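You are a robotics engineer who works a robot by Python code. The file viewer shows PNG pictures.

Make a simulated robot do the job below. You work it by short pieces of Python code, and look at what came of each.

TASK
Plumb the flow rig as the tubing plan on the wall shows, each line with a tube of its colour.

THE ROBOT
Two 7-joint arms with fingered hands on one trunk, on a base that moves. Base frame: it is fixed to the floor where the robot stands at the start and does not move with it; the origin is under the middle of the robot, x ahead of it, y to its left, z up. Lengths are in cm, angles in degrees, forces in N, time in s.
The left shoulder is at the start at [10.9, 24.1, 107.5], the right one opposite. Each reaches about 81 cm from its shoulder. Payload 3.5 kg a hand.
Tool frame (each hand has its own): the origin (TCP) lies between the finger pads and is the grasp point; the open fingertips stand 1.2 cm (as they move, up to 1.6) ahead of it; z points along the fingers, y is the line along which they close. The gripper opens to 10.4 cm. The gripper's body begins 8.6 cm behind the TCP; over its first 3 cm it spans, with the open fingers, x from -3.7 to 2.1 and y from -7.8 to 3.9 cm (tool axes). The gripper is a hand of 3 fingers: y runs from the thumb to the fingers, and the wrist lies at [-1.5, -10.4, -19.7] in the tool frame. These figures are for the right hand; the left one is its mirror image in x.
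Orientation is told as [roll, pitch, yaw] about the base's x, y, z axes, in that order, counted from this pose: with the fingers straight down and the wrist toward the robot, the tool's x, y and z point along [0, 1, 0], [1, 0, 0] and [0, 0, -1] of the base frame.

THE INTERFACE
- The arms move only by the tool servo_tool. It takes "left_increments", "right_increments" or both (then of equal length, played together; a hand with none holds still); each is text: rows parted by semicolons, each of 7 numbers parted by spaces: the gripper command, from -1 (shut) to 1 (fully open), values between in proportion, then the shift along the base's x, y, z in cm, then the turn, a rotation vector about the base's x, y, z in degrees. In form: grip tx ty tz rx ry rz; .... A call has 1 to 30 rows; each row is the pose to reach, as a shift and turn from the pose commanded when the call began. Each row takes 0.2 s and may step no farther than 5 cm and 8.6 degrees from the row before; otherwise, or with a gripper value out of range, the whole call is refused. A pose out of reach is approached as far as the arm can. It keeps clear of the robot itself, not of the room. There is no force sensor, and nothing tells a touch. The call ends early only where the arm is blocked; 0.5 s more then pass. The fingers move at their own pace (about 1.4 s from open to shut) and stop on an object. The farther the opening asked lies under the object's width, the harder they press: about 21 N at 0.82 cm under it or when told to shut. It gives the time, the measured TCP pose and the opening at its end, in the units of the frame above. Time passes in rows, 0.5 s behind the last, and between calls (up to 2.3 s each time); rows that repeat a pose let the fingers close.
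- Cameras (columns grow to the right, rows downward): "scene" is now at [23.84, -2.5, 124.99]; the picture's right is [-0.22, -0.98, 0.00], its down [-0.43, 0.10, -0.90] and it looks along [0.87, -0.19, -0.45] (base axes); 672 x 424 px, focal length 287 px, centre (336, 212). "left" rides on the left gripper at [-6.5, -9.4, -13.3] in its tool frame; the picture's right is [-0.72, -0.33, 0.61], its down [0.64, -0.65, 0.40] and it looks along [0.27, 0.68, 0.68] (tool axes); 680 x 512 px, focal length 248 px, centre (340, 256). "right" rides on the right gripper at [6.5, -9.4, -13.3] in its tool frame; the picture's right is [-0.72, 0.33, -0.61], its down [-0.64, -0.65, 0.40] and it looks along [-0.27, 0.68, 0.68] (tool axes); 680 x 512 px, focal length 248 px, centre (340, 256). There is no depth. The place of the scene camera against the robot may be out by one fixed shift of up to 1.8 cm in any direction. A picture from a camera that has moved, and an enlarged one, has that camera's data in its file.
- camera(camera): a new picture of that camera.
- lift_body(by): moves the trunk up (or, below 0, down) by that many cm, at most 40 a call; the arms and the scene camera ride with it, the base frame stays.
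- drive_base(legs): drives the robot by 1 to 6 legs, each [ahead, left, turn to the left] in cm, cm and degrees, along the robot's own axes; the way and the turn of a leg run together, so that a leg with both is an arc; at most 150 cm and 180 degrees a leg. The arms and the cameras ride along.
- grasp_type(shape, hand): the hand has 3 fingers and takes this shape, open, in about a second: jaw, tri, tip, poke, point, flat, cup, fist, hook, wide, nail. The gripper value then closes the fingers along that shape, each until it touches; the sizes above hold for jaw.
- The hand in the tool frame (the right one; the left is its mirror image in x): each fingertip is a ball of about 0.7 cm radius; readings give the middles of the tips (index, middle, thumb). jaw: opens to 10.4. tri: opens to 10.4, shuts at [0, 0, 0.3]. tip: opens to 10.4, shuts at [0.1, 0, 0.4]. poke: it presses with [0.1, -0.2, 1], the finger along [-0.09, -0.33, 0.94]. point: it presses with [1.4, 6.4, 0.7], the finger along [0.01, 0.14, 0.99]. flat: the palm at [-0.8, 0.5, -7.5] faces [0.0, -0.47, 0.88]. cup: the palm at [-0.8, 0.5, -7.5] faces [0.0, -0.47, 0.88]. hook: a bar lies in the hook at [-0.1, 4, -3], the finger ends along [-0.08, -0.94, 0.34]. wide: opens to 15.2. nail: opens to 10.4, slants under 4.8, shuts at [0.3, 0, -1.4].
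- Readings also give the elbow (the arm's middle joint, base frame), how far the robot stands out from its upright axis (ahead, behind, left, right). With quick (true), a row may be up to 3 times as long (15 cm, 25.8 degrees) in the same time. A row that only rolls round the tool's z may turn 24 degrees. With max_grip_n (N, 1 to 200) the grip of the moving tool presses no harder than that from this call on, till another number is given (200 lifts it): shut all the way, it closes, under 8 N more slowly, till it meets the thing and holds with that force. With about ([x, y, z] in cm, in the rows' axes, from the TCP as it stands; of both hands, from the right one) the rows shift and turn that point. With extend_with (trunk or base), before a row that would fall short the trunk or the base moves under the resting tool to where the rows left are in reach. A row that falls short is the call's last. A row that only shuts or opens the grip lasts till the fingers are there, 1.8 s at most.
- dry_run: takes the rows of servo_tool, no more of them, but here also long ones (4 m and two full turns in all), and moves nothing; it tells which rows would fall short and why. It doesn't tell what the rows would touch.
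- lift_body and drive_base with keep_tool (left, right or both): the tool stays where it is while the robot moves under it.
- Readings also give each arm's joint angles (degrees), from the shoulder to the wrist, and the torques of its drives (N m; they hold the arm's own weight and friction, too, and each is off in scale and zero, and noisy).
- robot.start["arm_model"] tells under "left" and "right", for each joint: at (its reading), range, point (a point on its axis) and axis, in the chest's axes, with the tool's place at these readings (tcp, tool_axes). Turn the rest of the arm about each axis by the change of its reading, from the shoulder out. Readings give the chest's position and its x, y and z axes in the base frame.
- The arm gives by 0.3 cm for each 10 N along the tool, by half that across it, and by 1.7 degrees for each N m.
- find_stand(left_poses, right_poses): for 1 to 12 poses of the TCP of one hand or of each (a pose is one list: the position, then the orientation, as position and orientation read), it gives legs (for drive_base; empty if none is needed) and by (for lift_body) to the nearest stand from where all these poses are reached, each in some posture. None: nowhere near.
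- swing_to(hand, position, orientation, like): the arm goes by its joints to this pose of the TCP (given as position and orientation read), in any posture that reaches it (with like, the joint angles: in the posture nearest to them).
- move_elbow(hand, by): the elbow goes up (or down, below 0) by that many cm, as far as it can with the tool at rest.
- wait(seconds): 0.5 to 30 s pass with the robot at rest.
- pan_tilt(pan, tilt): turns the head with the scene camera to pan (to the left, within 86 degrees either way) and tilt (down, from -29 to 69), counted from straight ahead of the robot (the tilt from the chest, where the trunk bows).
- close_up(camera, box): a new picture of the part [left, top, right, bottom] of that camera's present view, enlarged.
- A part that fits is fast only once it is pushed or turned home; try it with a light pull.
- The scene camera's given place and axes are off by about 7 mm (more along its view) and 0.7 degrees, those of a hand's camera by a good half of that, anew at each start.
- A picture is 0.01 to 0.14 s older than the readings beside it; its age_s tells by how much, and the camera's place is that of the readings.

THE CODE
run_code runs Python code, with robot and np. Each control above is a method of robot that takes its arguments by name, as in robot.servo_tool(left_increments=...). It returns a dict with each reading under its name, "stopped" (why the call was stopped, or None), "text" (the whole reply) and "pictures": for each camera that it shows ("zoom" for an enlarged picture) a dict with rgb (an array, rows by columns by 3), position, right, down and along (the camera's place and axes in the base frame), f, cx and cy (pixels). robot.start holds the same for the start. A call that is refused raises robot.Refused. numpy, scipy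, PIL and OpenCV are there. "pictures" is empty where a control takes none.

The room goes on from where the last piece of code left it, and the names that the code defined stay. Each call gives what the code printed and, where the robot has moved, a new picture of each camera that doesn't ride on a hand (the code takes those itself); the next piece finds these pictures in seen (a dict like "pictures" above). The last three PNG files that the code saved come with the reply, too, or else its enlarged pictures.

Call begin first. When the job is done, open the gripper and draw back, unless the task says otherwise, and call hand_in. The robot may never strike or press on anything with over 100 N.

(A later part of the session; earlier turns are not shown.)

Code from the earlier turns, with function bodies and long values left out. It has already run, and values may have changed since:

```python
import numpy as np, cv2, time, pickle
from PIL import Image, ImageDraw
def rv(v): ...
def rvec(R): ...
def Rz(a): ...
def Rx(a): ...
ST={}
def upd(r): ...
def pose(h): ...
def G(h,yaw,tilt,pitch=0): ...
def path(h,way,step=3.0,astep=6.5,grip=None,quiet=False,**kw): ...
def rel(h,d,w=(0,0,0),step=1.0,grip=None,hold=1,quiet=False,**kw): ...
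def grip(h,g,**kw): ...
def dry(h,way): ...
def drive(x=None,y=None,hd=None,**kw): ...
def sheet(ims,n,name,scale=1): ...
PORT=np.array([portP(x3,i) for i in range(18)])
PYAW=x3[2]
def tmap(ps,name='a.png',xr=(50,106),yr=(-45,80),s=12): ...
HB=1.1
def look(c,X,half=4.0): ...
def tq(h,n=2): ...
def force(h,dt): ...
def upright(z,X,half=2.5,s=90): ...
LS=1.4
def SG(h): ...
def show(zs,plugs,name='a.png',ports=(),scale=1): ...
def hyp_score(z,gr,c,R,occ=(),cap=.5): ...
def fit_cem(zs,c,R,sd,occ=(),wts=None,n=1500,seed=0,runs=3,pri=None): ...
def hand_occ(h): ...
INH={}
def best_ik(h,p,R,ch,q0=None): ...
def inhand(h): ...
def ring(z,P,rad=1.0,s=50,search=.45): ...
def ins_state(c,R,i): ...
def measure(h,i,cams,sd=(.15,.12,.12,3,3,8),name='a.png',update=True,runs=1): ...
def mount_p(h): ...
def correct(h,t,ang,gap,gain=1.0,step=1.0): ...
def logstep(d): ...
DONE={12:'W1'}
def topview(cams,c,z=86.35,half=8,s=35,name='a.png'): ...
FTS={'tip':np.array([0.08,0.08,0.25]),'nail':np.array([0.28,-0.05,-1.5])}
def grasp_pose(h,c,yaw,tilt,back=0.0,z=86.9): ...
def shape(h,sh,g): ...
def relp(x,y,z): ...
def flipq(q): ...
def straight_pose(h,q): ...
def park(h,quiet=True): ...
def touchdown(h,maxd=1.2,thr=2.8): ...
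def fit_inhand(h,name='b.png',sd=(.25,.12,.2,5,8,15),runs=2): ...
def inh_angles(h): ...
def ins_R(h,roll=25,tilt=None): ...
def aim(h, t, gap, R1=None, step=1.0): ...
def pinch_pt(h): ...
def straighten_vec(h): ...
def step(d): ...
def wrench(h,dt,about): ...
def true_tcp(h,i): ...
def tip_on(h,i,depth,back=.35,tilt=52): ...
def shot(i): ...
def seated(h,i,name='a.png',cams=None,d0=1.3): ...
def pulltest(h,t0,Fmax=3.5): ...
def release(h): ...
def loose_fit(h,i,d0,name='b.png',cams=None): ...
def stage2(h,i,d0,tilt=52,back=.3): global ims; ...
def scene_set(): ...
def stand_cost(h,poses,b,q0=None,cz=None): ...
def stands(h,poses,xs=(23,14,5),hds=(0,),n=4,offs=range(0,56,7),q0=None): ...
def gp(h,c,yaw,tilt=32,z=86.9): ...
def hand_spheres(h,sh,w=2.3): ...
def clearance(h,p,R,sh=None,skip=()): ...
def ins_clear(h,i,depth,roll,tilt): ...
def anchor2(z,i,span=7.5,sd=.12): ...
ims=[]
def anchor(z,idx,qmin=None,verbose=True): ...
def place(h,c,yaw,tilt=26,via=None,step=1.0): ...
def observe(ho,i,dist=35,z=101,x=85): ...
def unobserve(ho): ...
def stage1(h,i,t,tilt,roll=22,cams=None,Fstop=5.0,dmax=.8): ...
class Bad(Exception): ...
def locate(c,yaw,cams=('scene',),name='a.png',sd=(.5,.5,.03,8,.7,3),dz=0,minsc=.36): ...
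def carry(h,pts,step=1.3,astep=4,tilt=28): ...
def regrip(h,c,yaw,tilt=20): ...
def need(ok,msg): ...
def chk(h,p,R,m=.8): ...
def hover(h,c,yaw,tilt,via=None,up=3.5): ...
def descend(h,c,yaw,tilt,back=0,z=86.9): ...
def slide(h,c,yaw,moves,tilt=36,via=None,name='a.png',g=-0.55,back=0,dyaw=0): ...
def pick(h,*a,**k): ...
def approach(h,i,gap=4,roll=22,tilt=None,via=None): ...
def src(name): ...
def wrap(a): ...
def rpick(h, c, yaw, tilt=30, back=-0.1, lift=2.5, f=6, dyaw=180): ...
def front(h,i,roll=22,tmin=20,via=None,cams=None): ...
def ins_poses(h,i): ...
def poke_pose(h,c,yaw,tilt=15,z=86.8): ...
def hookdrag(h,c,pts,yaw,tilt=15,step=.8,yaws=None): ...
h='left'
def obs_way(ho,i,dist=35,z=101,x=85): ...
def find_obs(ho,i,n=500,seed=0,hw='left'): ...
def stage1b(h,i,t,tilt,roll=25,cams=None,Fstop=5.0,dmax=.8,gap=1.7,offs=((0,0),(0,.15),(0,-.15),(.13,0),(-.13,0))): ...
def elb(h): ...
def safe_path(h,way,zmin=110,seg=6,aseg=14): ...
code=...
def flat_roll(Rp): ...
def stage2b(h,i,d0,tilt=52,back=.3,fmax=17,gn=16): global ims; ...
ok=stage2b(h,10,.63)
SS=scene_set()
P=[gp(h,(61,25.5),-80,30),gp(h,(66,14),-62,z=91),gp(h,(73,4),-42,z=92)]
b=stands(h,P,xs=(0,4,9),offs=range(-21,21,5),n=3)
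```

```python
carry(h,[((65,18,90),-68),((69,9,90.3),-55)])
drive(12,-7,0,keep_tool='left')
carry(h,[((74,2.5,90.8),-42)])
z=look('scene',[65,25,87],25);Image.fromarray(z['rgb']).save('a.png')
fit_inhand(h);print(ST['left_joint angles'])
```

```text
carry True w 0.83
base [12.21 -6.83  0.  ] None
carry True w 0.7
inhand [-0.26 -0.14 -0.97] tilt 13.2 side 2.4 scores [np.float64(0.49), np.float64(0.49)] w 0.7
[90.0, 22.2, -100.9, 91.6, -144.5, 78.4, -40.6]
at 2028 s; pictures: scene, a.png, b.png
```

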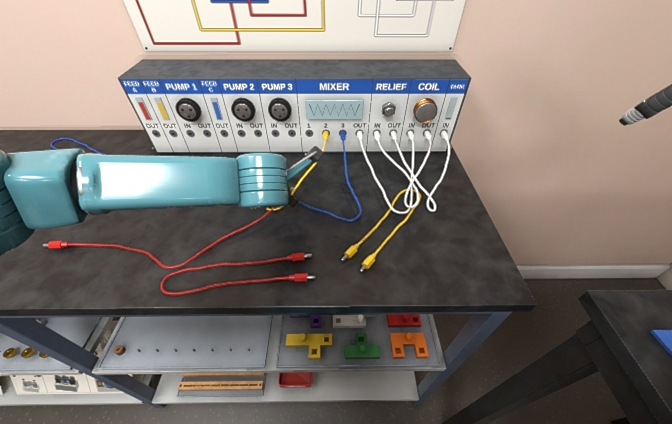

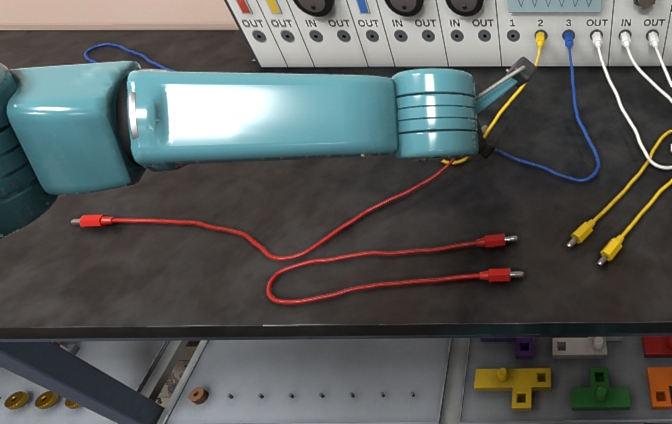

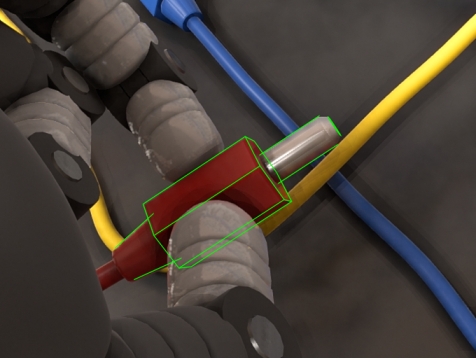

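```python
drive(17.5,-7.5,-20,keep_tool='left')
carry(h,[((80,3,91),-28),((86,4,90.5),-15)])
place(h,(87.5,4.2),-15,tilt=20)
rel(h,[-3.5,1,1],quiet=True)
topview([h],(85,5),half=10,s=30,name='a.png')
c,yaw=locate((87.5,4.2),-15,(h,),'b.png')
```

```text
base [ 17.7   -7.32 -20.  ] None
carry True w 0.69
w 0.69
touch cmd 85.63 z 85.68 [1.59 0.75 2.48]
plug [87.73  3.99 86.73] yaw,pitch [-20.74   0.03] score 0.61
at 2050 s; pictures: scene, a.png, b.png
```

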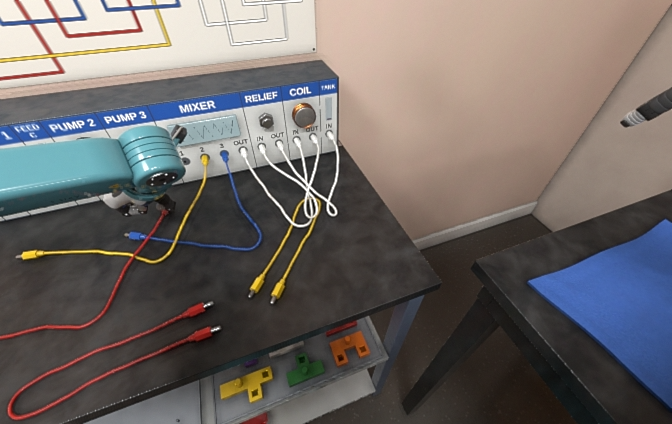

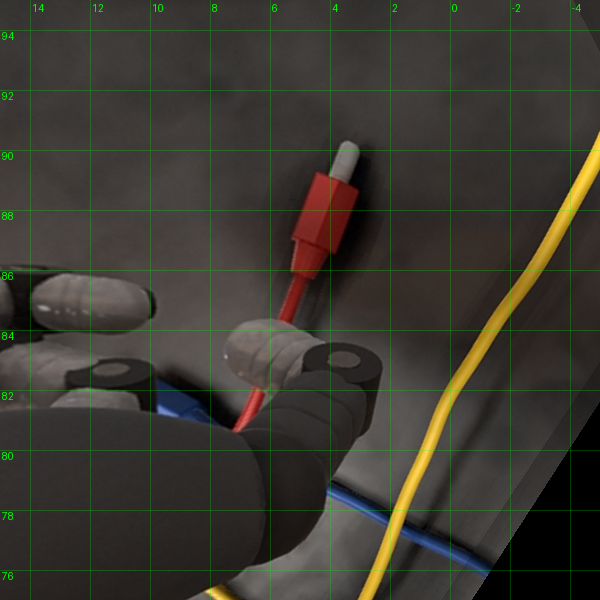

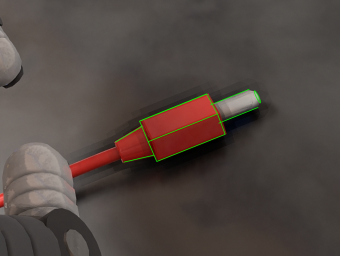

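```python
code=open('lib24.py').read().replace("""        if F[0]>-2.6: x=.32;F=st(A*.15)
        if F[0]>-2.6: inn=True;break""","""        if F[0]>-1.8:
            x=.3;F=st(A*.13);inn=True;break""")
open('lib27.py','w').write(code);exec(code)
pick(h,c,yaw,located=True,back=.45)
grip(h,-1,max_grip_n=12,quiet=True)
t,tl=front(h,9,roll=25)
```

```text
touch cmd 85.31 z 85.48 [-0.95 -1.22  3.73]
dz 0.07 widths [1.08, 1.0, 1.0]
inhand [-0.65 -0.04 -1.04] tilt 29.2 side 0.5 scores [np.float64(0.55), np.float64(0.55)] w 1.0
q [88.1, 34.8, -87.3, 73.1, -124.9, 85.4, -13.7] w 0.89
tip [-3.99 -0.13  0.1 ] ang [-1.19  1.84] score 0.46 inhand [-0.62 -0.13 -0.93] moved [ 0.03 -0.1  -0.1  -1.43  1.62 54.27]
(np.float64(27.761972102752633), np.float64(-1.0626305675779522)) clear (0.56, 'tdip-plug10')
at 2068 s; pictures: scene, b.png, a.png
```

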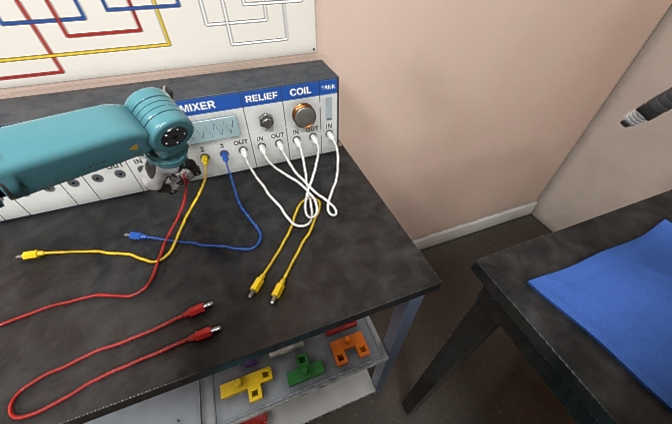

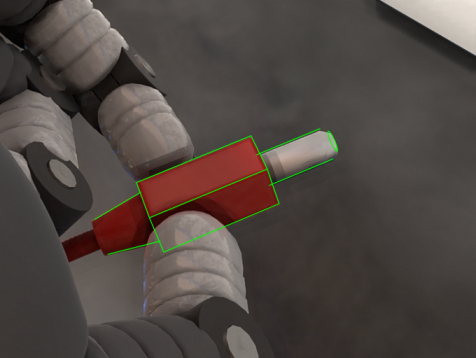

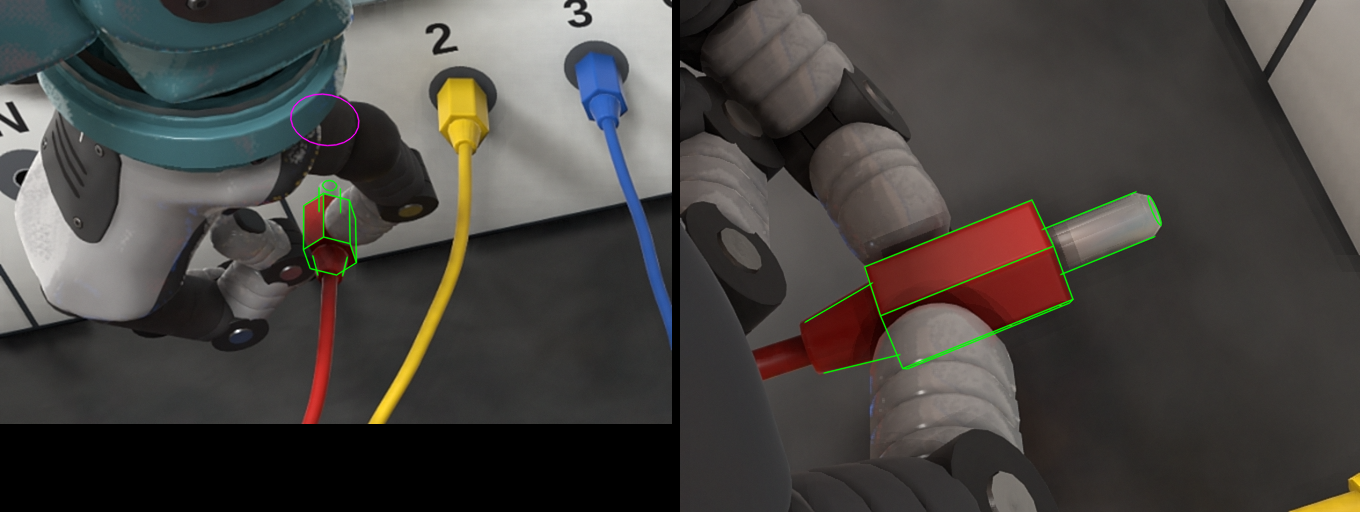

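```python
aim(h,t,1.7,ins_R(h,25,25))
for k in('scene',h): w=anchor(look(k,PORT[9],7),[7,8,9],verbose=False);print(k,w['used'],w['shift'])
t,ang=measure(h,9,('scene',h),sd=(.15,.12,.15,4,5,8),runs=2);print(inh_angles(h),ins_clear(h,9,.7,25,25))
```

```text
scene [1018, 0.068] [ 0.19 -0.27  0.09]
left [931, 0.203] [-0.04  0.09 -0.01]
tip [-1.67 -0.05 -0.01] ang [-1.37 -0.5 ] score 0.48 inhand [-0.6  -0.06 -0.92] moved [-0.01  0.02 -0.06  0.97  1.89 -0.15]
(np.float64(25.988514354144804), np.float64(-2.2300630554840755)) (0.57, 'tdip-plug10')
at 2069 s; pictures: scene, a.png
```

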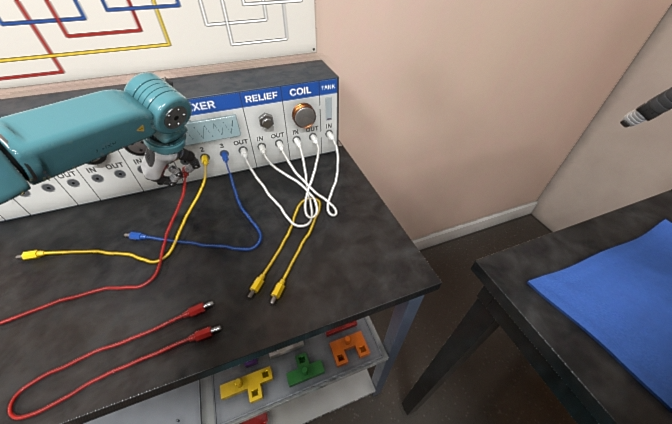

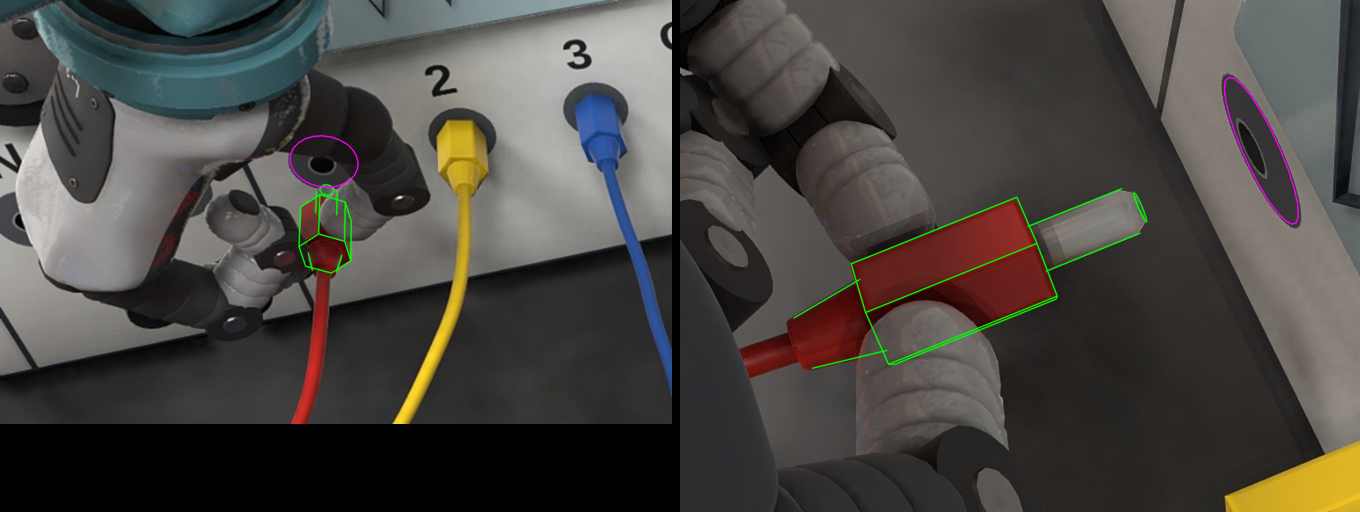

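```python
d=stage1b(h,9,t,25);print(d)
```

```text
tip [-1.71 -0.02  0.06] ang [-0.25 -0.9 ] score 0.48 inhand [-0.64 -0.09 -0.93] moved [ 0.03  0.01  0.03 -0.02 -0.01  1.01]
tip [-1.71 -0.03  0.05] ang [-0.41 -1.06] score 0.46 inhand [-0.64 -0.09 -0.93] moved [-0.   -0.   -0.   -0.22 -0.03 -0.43]
0.00:[-0.2 -0.  -0.3] 0.17:[-0.3 -0.4 -0.3] 0.30:[-1.3 -0.4 -0.4] 0.47:[-3.7 -0.7 -0.4] 0.64:[-4.8 -0.6 -0.9] 0.81:[-4.9 -1.  -0.7] 0.98:[-7.6 -0.5 -0.6]
tip [ 1.04  0.04 -0.15] ang [1.47 1.23] score 0.24 inhand [-0.52 -0.08 -0.87] moved [-0.08 -0.09 -0.06  3.02  0.62 -0.22]
(np.float64(23.28167750037044), np.float64(-1.3785255716546687)) 0.71
1.035133907386904
at 2081 s; pictures: scene, b.png, a.png
```

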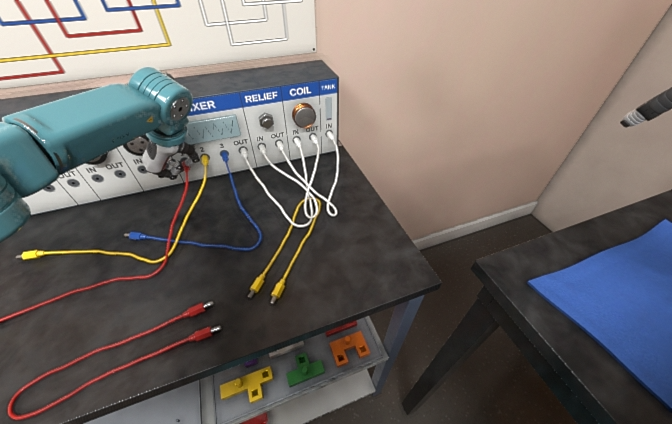

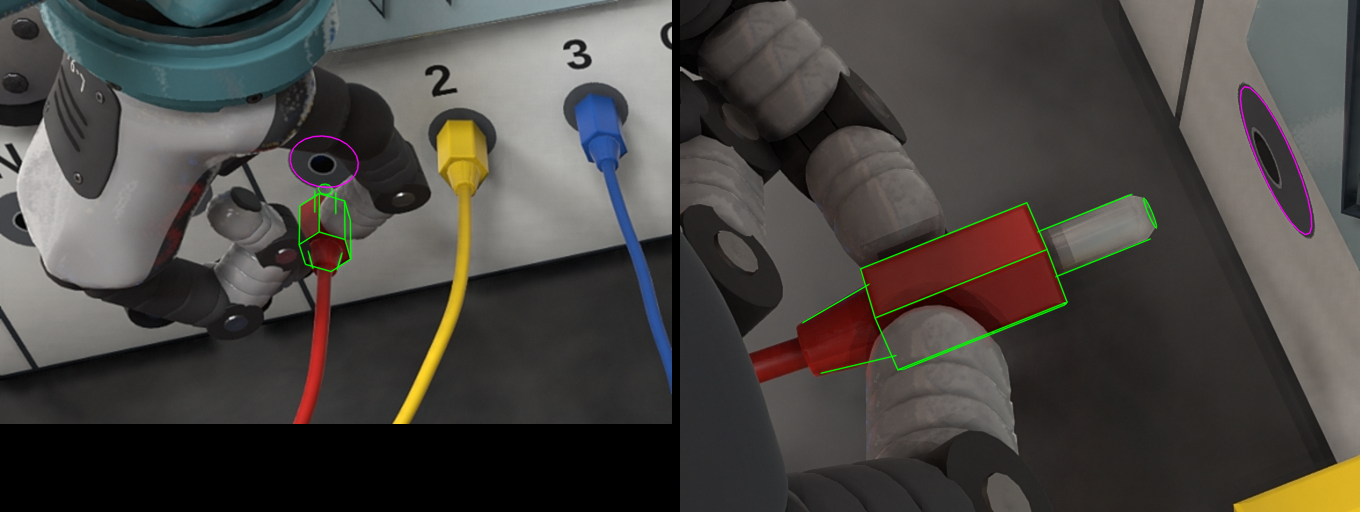

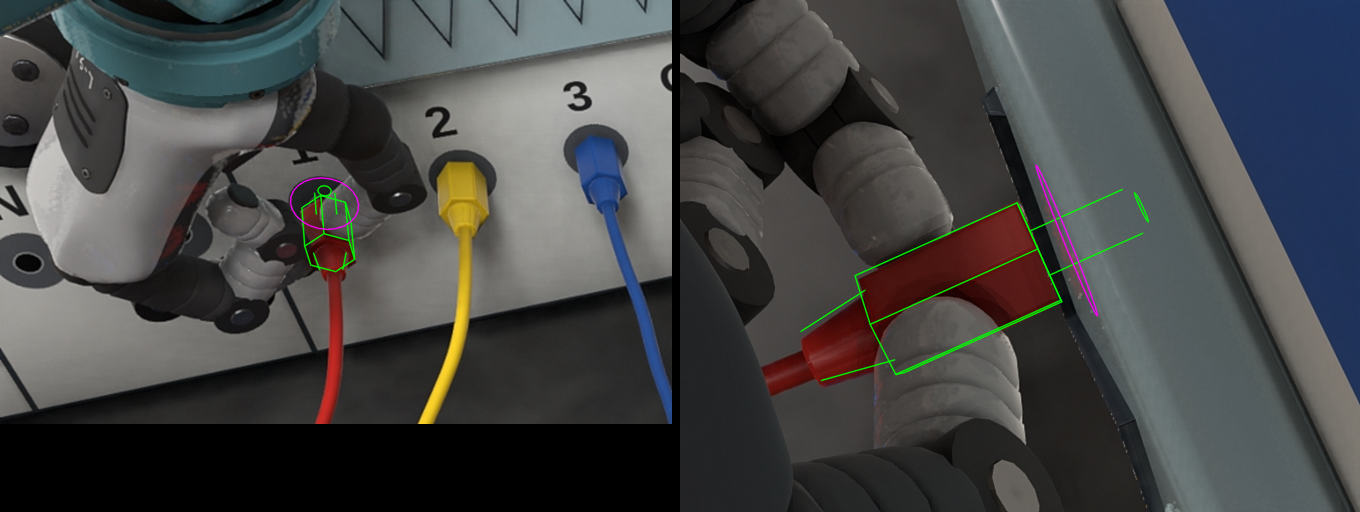

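```python
release(h); ok=stage2b(h,9,.7)
print(ok)
if ok:
    DONE[9]='R1'
    path(h,[(pose(h)[0]+[-4,5,7],G(h,-10,36))],quiet=True);park(h)
```

```text
loose: depth 0.62 [0.05 0.01] [1.77 1.44] score 0.44
roll -6.349158591695669 -6.349158591695669
Traceback (most recent call last):
  File "code180", line 1, in <module>
    release(h); ok=stage2b(h,9,.7)
                   ~~~~~~~^^^^^^^^
Bad: clearance (-0.1, 'tdip-cone10')
at 2093 s; pictures: scene, b.png
```

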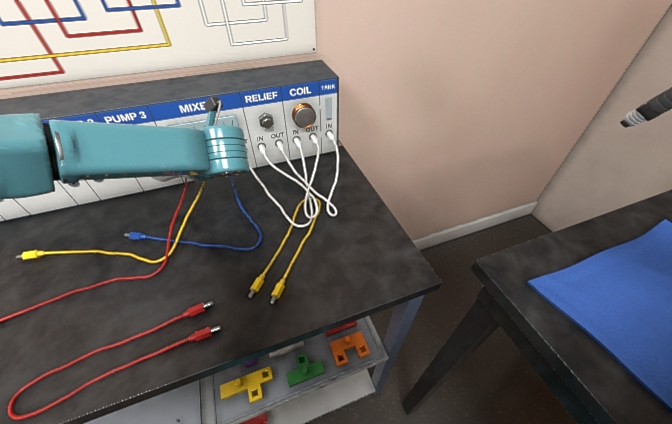

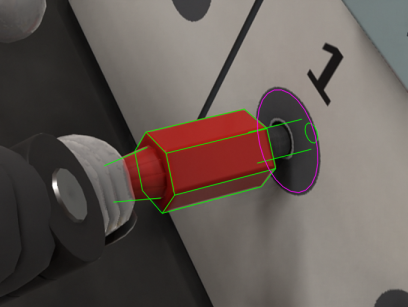

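```python
code=open('lib26.py').read().replace("if th<-24: th+=60","if th<-17: th+=60").replace("np.clip(th,-16,26)","np.clip(th,2,26)").replace("chk(h,p,R,.25)","print(clearance(h,p,R));chk(h,p,R,0)")
open('lib28.py','w').write(code);exec(code)
ok=stage2b(h,9,.62)
print(ok)
if ok:
    DONE[9]='R1'
    path(h,[(pose(h)[0]+[-4,5,7],G(h,-10,36))],quiet=True);park(h)
```

```text
loose: depth 0.64 [0.04 0.01] [1.58 1.29] score 0.46
roll -7.287491886951557 2.0
(0.24, 'tdip-cone10')
off [ 0.05 -0.07 -0.04] [920, 0.253]
[ 0.8  2.1 -2.1] w0.82 0.81:[-5.5 -0.7 -0.9] 0.98:[-5.6 -0.3  0.8] 1.15:[-8.9 -0.6 -0.1] 1.32:[-11.   -0.2   0.1] 1.49:[-9.4 -0.  -0.2] 1.66:[-10.   -0.2  -0.2] 1.83:[-11.4   0.4  -0.1] 2.00:[-14.4   1.2  -0.3] w 0.86
pull [np.float64(-1.1), np.float64(2.3), np.float64(5.8)] back 0.84
port 9 depth 1.31 [0.05 0.02] [0.96 0.77] score 0.38 [[920, 0.259]]
held True
True
at 2129 s; pictures: scene, b.png, c.png, a.png
```

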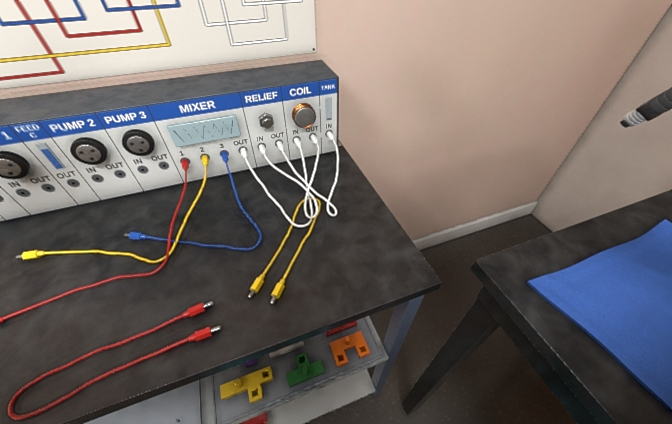

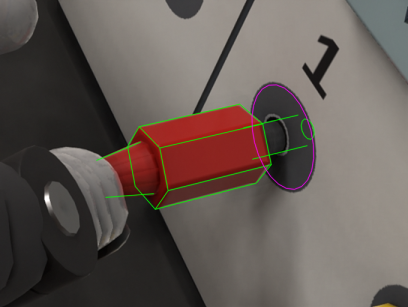

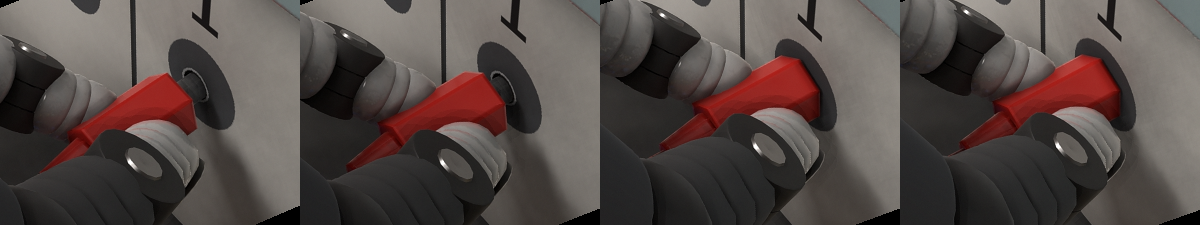

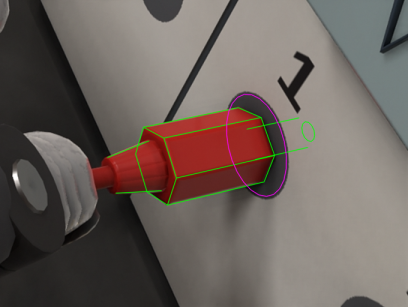

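```python
print(DONE)
SS=scene_set();tmap(SS,'a.png',(60,100),(-20,35),18)
for yaw,tilt in((58,36),(45,36),(45,30),(55,30)):
    P,R=grasp_pose(h,(82,9.5),yaw,tilt);a=Rz(yaw)[:,0]
    print(yaw,tilt,dry(h,[(np.array([80,10,104.]),G(h,5,36)),(P-4*a+[0,0,5],R),(P-4*a+[0,0,3.5],R),(P+[0,0,2.5],R),(P,R)])[:200].split('\n')[0])
```

```text
{12: 'W1', 13: 'W2', 14: 'W3', 15: 'W1', 16: 'W2', 17: 'W3', 11: 'B1', 10: 'Y1', 9: 'R1'}
58 36 every row is in reach
45 36 every row is in reach
45 30 every row is in reach
55 30 every row is in reach
at 2129 s; pictures: scene, a.png
```

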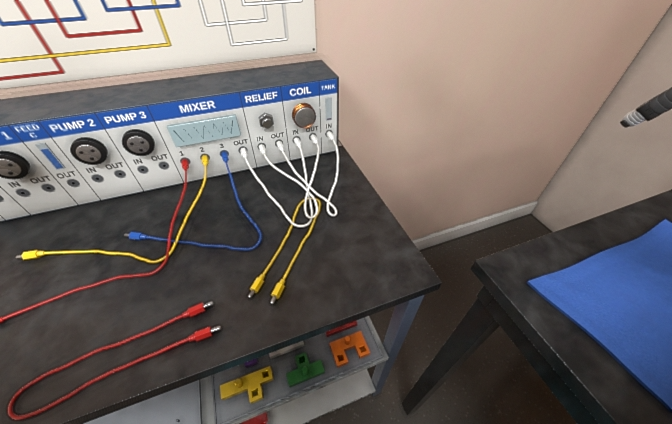

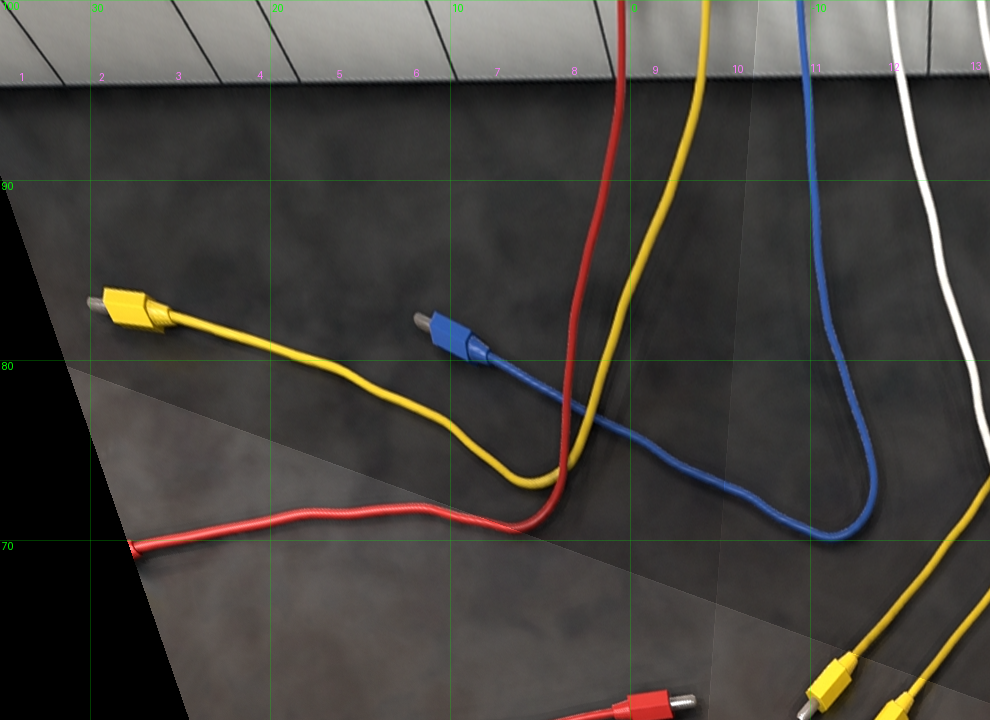

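```python
shape(h,'tip',-.55)
P,R=grasp_pose(h,(81.6,9.8),55,38);a=Rz(55)[:,0]
safe_path(h,[(np.array([80,10,102.]),G(h,5,36)),(P-4*a+[0,0,6],R)],zmin=104)
slide(h,(81.6,9.8),58,[((85,8.3),36)],tilt=38,dyaw=-4)
print(elb(h),ST['left_joint angles'])
rel(h,[-3,-1.5,1],quiet=True)
c,yaw=locate((85,8.3),42,(h,),'b.png');topview([h],c,half=10,s=30,name='c.png')
```

```text
left at [79.43  6.29 92.98] elbow [ 62.27   8.32 118.1 ] [101.3, 16.9, -122.4, 55.5, -86.4, 114.1, 31.3]
plug [81.53  9.26 86.73] yaw,pitch [62.47 -0.  ] score 0.48
touch cmd 86.99 z 87.05 [0.71 1.24 4.42]
dz 0.00 widths [0.62, 0.54]
[ 62.73   9.57 117.21] [99.8, 18.6, -127.5, 56.0, -98.0, 101.3, 15.7]
plug [85.03  8.6  86.73] yaw,pitch [50.35  0.49] score 0.51
at 2157 s; pictures: scene, a.png, b.png, c.png
```

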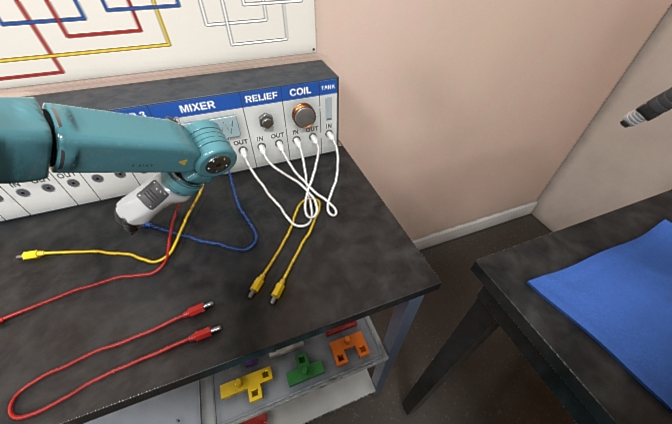

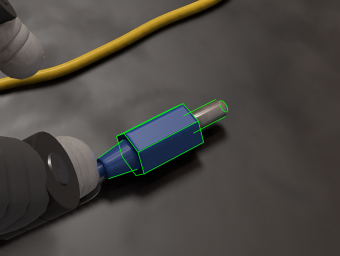

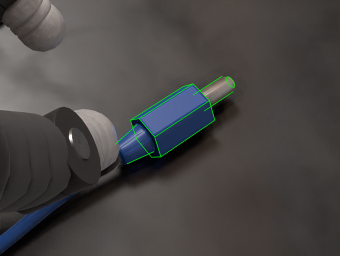

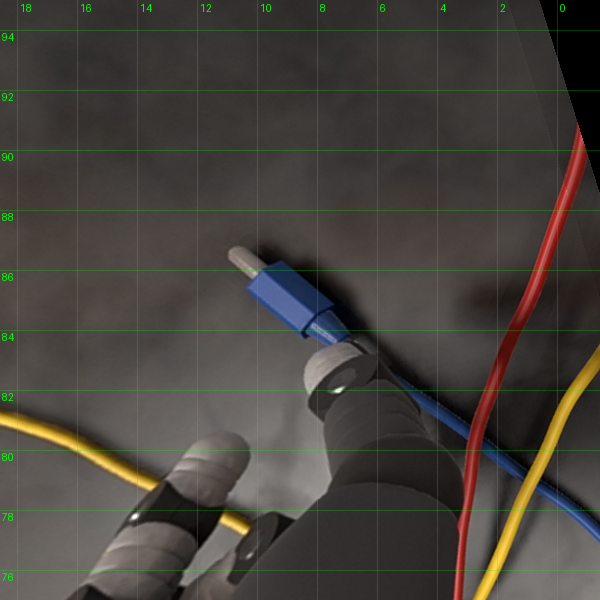

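```python
shape(h,'nail',-.55)
for tl_ in(30,34): print(tl_,clearance(h,*grasp_pose(h,c,yaw-2,tl_,.45)),clearance(h,*grasp_pose(h,c,yaw-2,tl_,.45,z=91)))
pick(h,c,yaw-2,tilt=33,located=True,back=.45,lift=1.5)
grip(h,-1,max_grip_n=12,quiet=True)
carry(h,[((86,6.5,90.3),25),((87,4.5,91),8)],tilt=30)
t,tl=front(h,8,roll=25)
```

```text
30 (1.59, 'cam-pump') (2.29, 'cam-panel')
34 (2.44, 'cam-mixer') (2.97, 'cam-panel')
touch cmd 85.36 z 85.40 [-0.28 -1.4   3.21]
dz -0.04 widths [1.05, 1.04, 1.04]
inhand [-0.37 -0.   -0.97] tilt 30.6 side 2.4 scores [np.float64(0.46), np.float64(0.44)] w 1.04
carry True w 0.72
q [105.9, 39.8, -118.3, 80.1, -111.3, 69.3, -6.6] w 0.71
tip [-4.08  0.16  0.27] ang [8.47 3.88] score 0.37 inhand [-0.44 -0.17 -0.94] moved [ 0.07 -0.17  0.01  6.27  7.15  1.7 ]
(np.float64(23.25382340934604), np.float64(8.504741758612656)) clear (0.56, 'ipip-panel')
at 2183 s; pictures: scene, b.png, a.png
```

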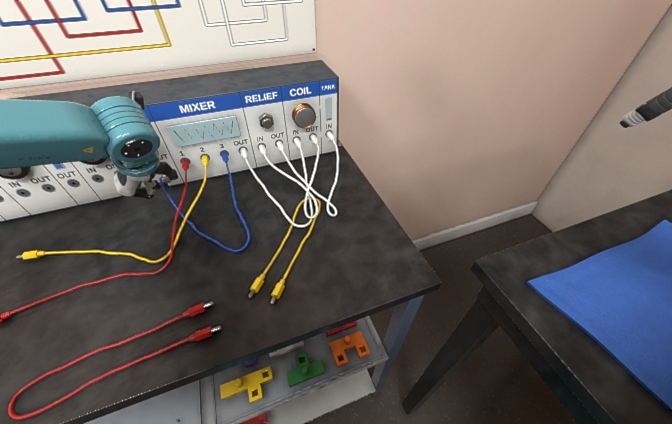

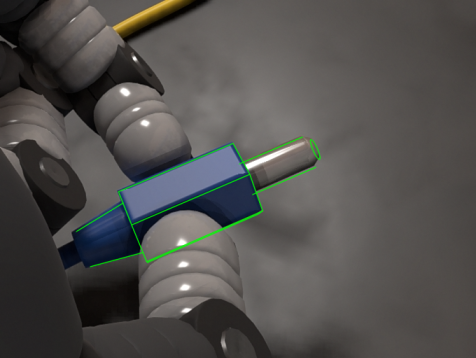

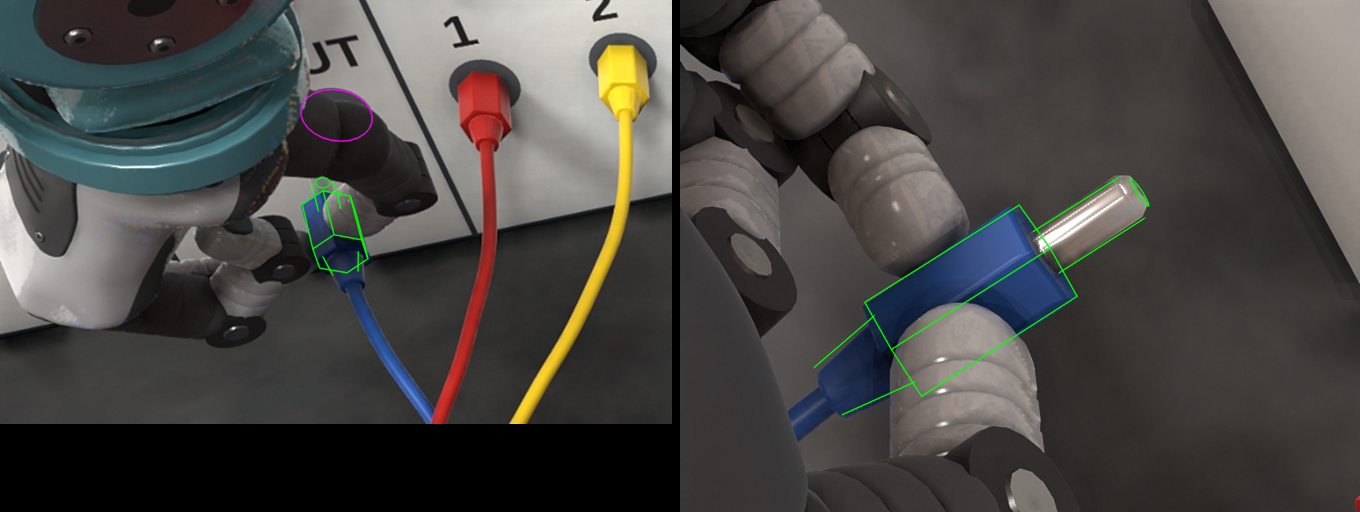

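```python
t,ang=measure(h,8,('scene',h),sd=(.15,.15,.2,8,12,15),runs=4);print(inh_angles(h),ST['left_width'])
for tl in(18,20,23): print(tl,ins_clear(h,8,.7,25,tl))
```

```text
tip [-4.08  0.17  0.27] ang [8.67 3.58] score 0.40 inhand [-0.44 -0.17 -0.94] moved [-0.   -0.    0.01  0.29 -0.2  -0.64]
(np.float64(23.436227374154615), np.float64(8.807703102752317)) 0.71
18 (0.36, 'ipip-panel')
20 (0.43, 'ipip-panel')
23 (0.52, 'ipip-panel')
at 2183 s; pictures: a.png
```

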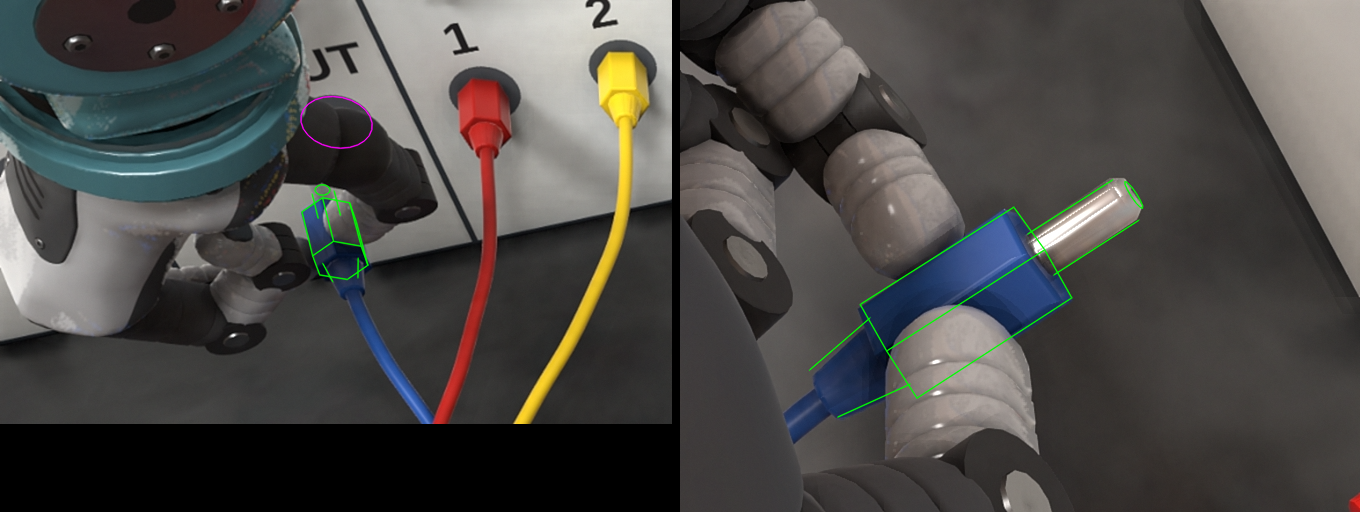

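```python
code='''
def multi_fit(h,i,cams,tilts=(5,12,19,26),rolls=(0,20,40),name='a.png'):
    c0,R0=inhand(h);zs=[]
    for k in cams:
        w=look(k,PORT[i],7);w=anchor(w,[i-1,i,i+1],verbose=False)
        z=look(k,c0+R0[:,0]*.8,3.2);z['position']=z['position']+w['shift'];zs.append(z)
    p,R=pose(h);own=[z for z in zs if z['cam']==h];dp=np.zeros(3)
    if own: dp=own[0]['position']-(p+R@mount_p(h));c0=c0+dp;p=p+dp
    occ=[(o+dp,r) for o,r in hand_occ(h)];t0=inh_angles(h)[0];out=[]
    for tl in tilts:
        for ro in rolls:
            Q=rv(R[:,1]*(tl-t0)*1.);Rp=Q@R0
            a=R.T@Rp[:,0]
            if abs(np.degrees(np.arctan2(a[2],abs(a[0])))-tl)>2: Rp=Q.T@R0
            c,Rq,rs=fit_cem(zs,c0,Rp@Rx(ro),(.12,.12,.15,4,4,10),occ,runs=1,n=900);out.append((rs[0][0],tl,ro,c,Rq))
    out.sort(key=lambda o:-o[0])
    for s,tl,ro,c,Rq in out[:5]:
        a=R.T@Rq[:,0];print('%.3f'%s,tl,ro,'tilt %.1f side %.1f'%(np.degrees(np.arctan2(a[2],abs(a[0]))),np.degrees(np.arcsin(a[1]))),R.T@(c-p),ins_state(c,Rq,i))
    s,tl,ro,c,Rq=out[0];INH[h]=(R.T@(c-p),R.T@Rq);show(zs,[(c,Rq)],name,ports=[PORT[i]])
    return ins_state(c,Rq,i)
'''
open('lib29.py','w').write(code);exec(code)
t,ang=multi_fit(h,8,('scene',h))
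```

```text
0.399 12 20 tilt 12.5 side 2.9 [-0.4  -0.14 -0.87] (array([-4.17,  0.12,  0.71]), array([ 8.22, 15.97]))
0.399 12 0 tilt 12.5 side 2.9 [-0.4  -0.14 -0.87] (array([-4.17,  0.13,  0.7 ]), array([ 8.23, 15.95]))
0.394 12 40 tilt 13.4 side 3.6 [-0.4  -0.13 -0.86] (array([-4.15,  0.14,  0.65]), array([ 8.46, 14.85]))
0.390 19 0 tilt 21.7 side 7.7 [-0.46 -0.16 -0.93] (array([-4.06,  0.17,  0.34]), array([8.48, 5.61]))
0.390 19 40 tilt 21.7 side 7.7 [-0.46 -0.16 -0.93] (array([-4.07,  0.17,  0.35]), array([8.47, 5.62]))
at 2183 s; pictures: a.png
```

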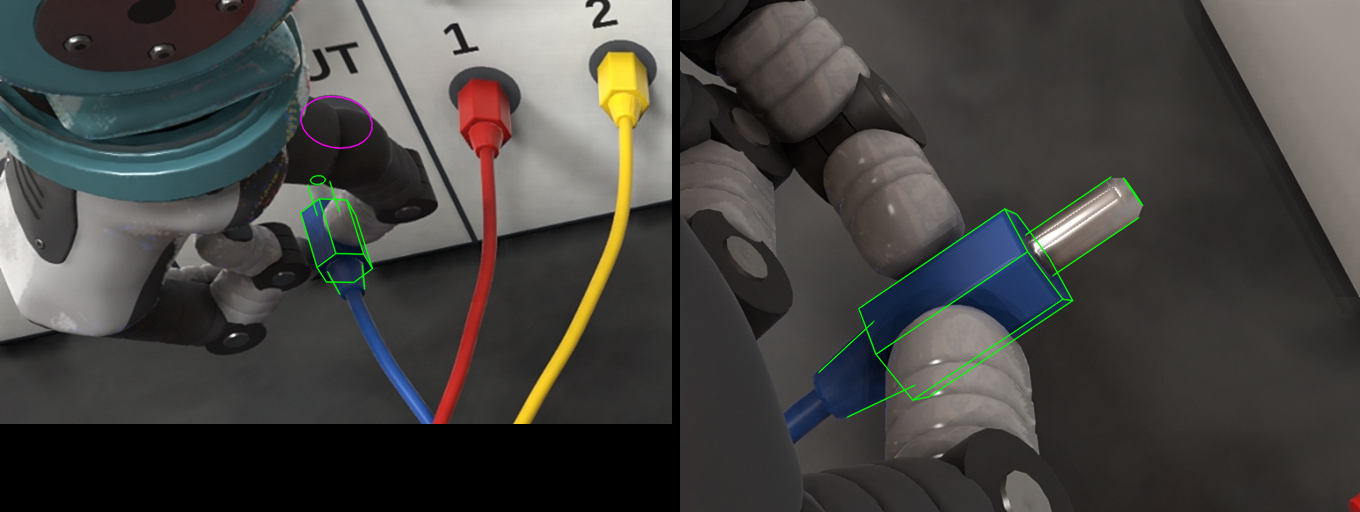

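```python
for tl in(14,17,20): print(tl,ins_clear(h,8,.7,25,tl))
aim(h,t,1.9,ins_R(h,25,18))
t,ang=multi_fit(h,8,('scene',h),tilts=(5,10,15,20),rolls=(0,30));print(ST['left_width'])
```

```text
14 (0.2, 'back-pump')
17 (0.46, 'back-pump')
20 (0.65, 'tdip-plug9')
0.425 15 30 tilt 12.1 side 2.3 [-0.43 -0.09 -0.92] (array([-1.89, -0.07,  0.05]), array([1.93, 5.41]))
0.423 10 30 tilt 11.9 side 2.3 [-0.43 -0.1  -0.92] (array([-1.89, -0.08,  0.06]), array([2.02, 5.56]))
0.418 15 0 tilt 12.4 side 2.0 [-0.43 -0.1  -0.92] (array([-1.89, -0.1 ,  0.05]), array([1.54, 5.29]))
0.410 5 30 tilt 11.0 side 1.8 [-0.42 -0.08 -0.89] (array([-1.89, -0.07,  0.07]), array([2.01, 6.65]))
0.407 10 0 tilt 11.3 side 1.7 [-0.42 -0.1  -0.89] (array([-1.89, -0.1 ,  0.06]), array([1.76, 6.36]))
0.71
at 2184 s; pictures: scene, a.png
```

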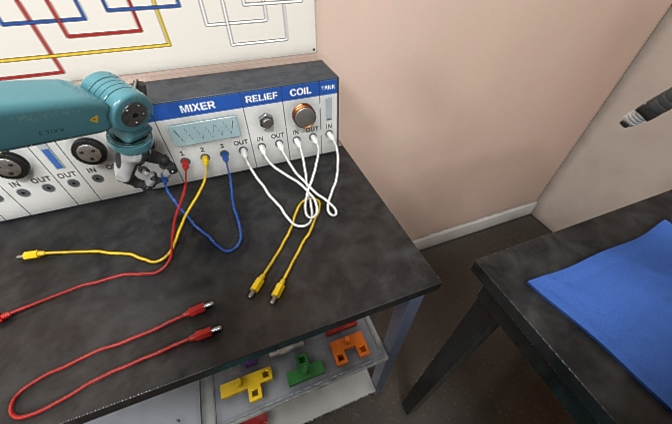

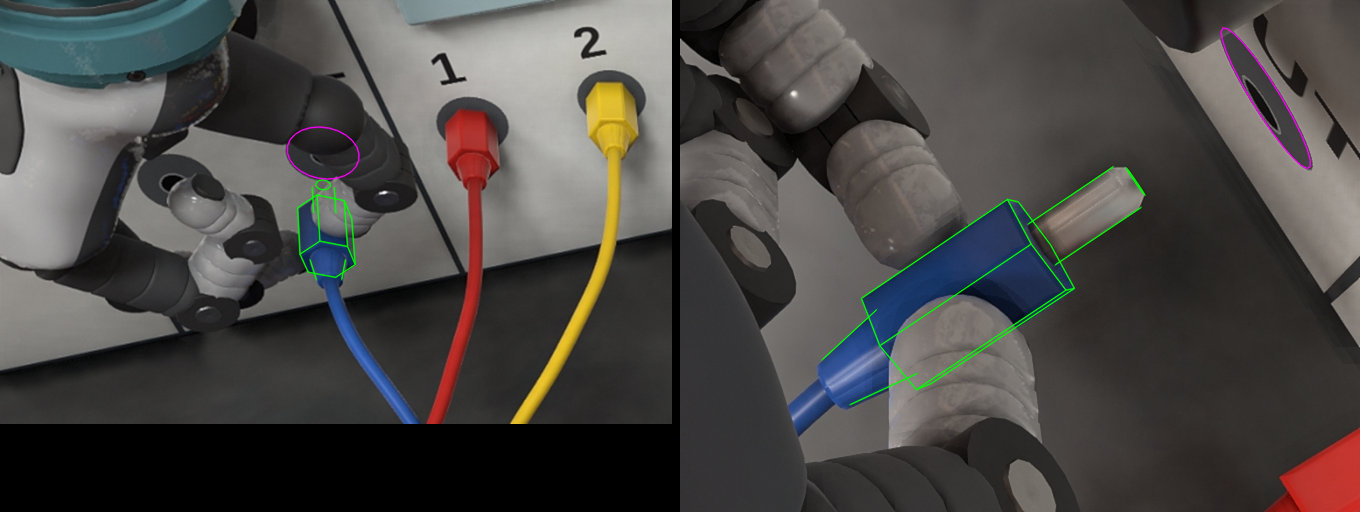

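```python
d=stage1b(h,8,t,18.5,gap=1.8);print(d)
```

```text
tip [-1.79 -0.09 -0.04] ang [2.59 6.87] score 0.42 inhand [-0.4  -0.07 -0.85] moved [-0.01  0.02 -0.07 -0.75  0.91 -0.86]
tip [-1.79 -0.11 -0.04] ang [2.29 6.68] score 0.40 inhand [-0.4  -0.08 -0.86] moved [-0.   -0.01  0.01 -0.2  -0.3  -0.01]
0.00:[ 0.1 -0.1 -0.2] 0.17:[-1.1 -0.6  0.3] 0.30:[-0.9 -0.4 -0.3] 0.35:[-2.1 -1.3 -0.7] 0.40:[-2.7 -1.4 -1.4] 0.57:[-4.7 -1.5 -1.3] 0.74:[-3.3 -1.2 -0.5] 0.91:[-5.5 -1.6 -1.5]
tip [ 0.69 -0.09 -0.1 ] ang [-1.23 -1.63] score 0.32 inhand [-0.38 -0.18 -0.92] moved [ 0.03 -0.1   0.08 -0.24 -1.81 -0.76]
(np.float64(20.500322696153972), np.float64(1.7225081043790742)) 0.69
0.687572308924286
at 2198 s; pictures: scene, b.png, a.png
```

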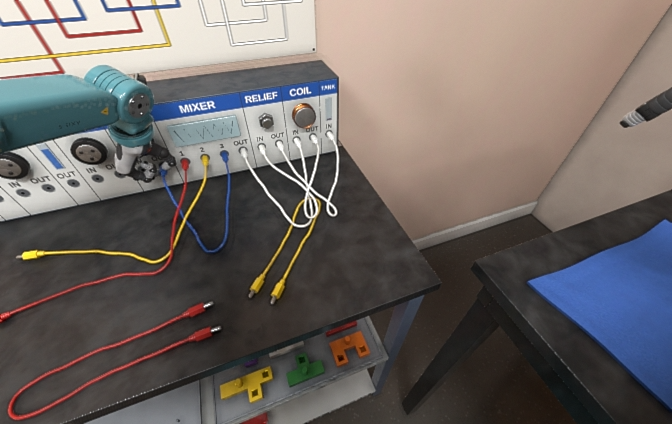

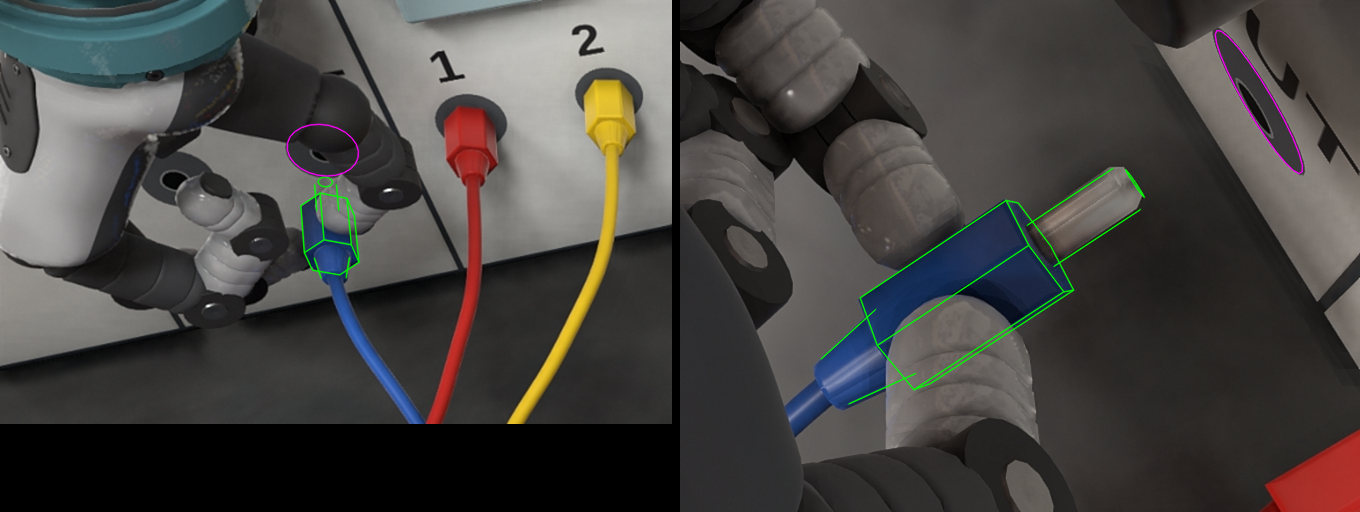

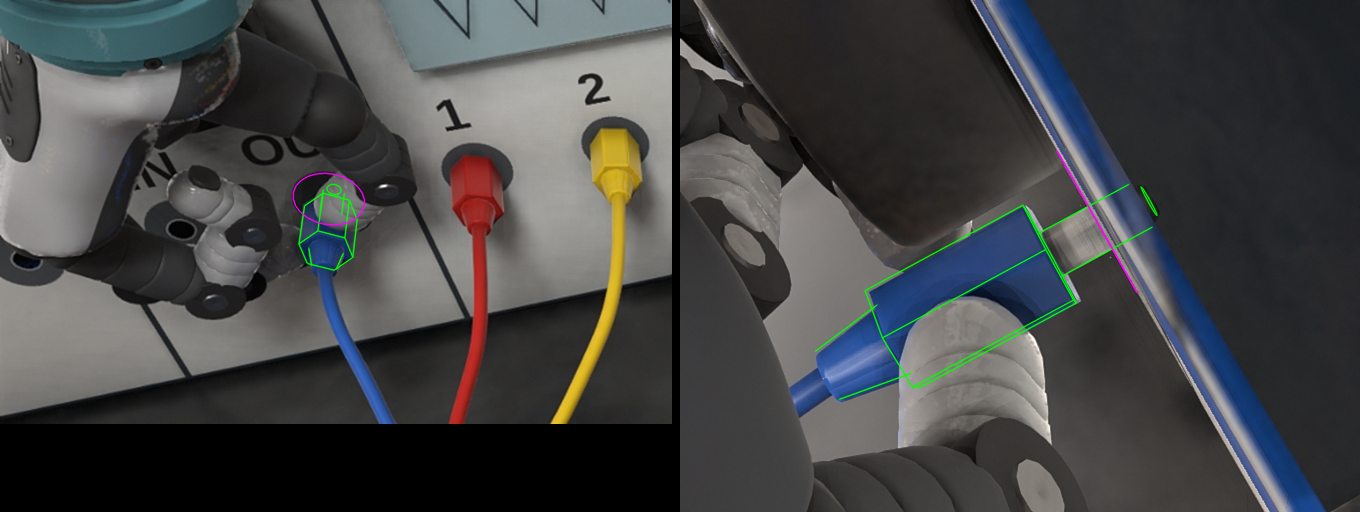

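```python
release(h); ok=stage2b(h,8,.68)
print(ok)
if ok:
    DONE[8]='B1'
    path(h,[(pose(h)[0]+[-4,5,7],G(h,-10,36))],quiet=True);park(h)
```

```text
loose: depth 0.65 [-0.01 -0.02] [ 0.89 -0.1 ] score 0.42
roll -5.9990453679119895 2.0
(0.38, 'tdip-cone9')
off [-0.13  0.04  0.13] [1262, 0.25]
[-0.6  0.3  0.2] w0.57 0.82:[-3.4 -0.3 -0.2] 0.99:[-7.1  0.5 -0.4] 1.16:[-10.5   0.9   0.1] 1.33:[-13.7  -0.5   0.8] 1.50:[-15.2   0.5   0.4] 1.67:[-11.3  -0.5   0.8] 1.84:[-15.1  -0.5   0.4] 2.01:[-18.1   0.1   0.3] w 0.61
pull [np.float64(-3.1), np.float64(2.7), np.float64(4.6)] back 0.98
port 8 depth 1.32 [-0.07 -0.03] [0.1  0.46] score 0.34 [[1262, 0.296]]
held True
True
at 2241 s; pictures: scene, b.png, c.png, a.png
```

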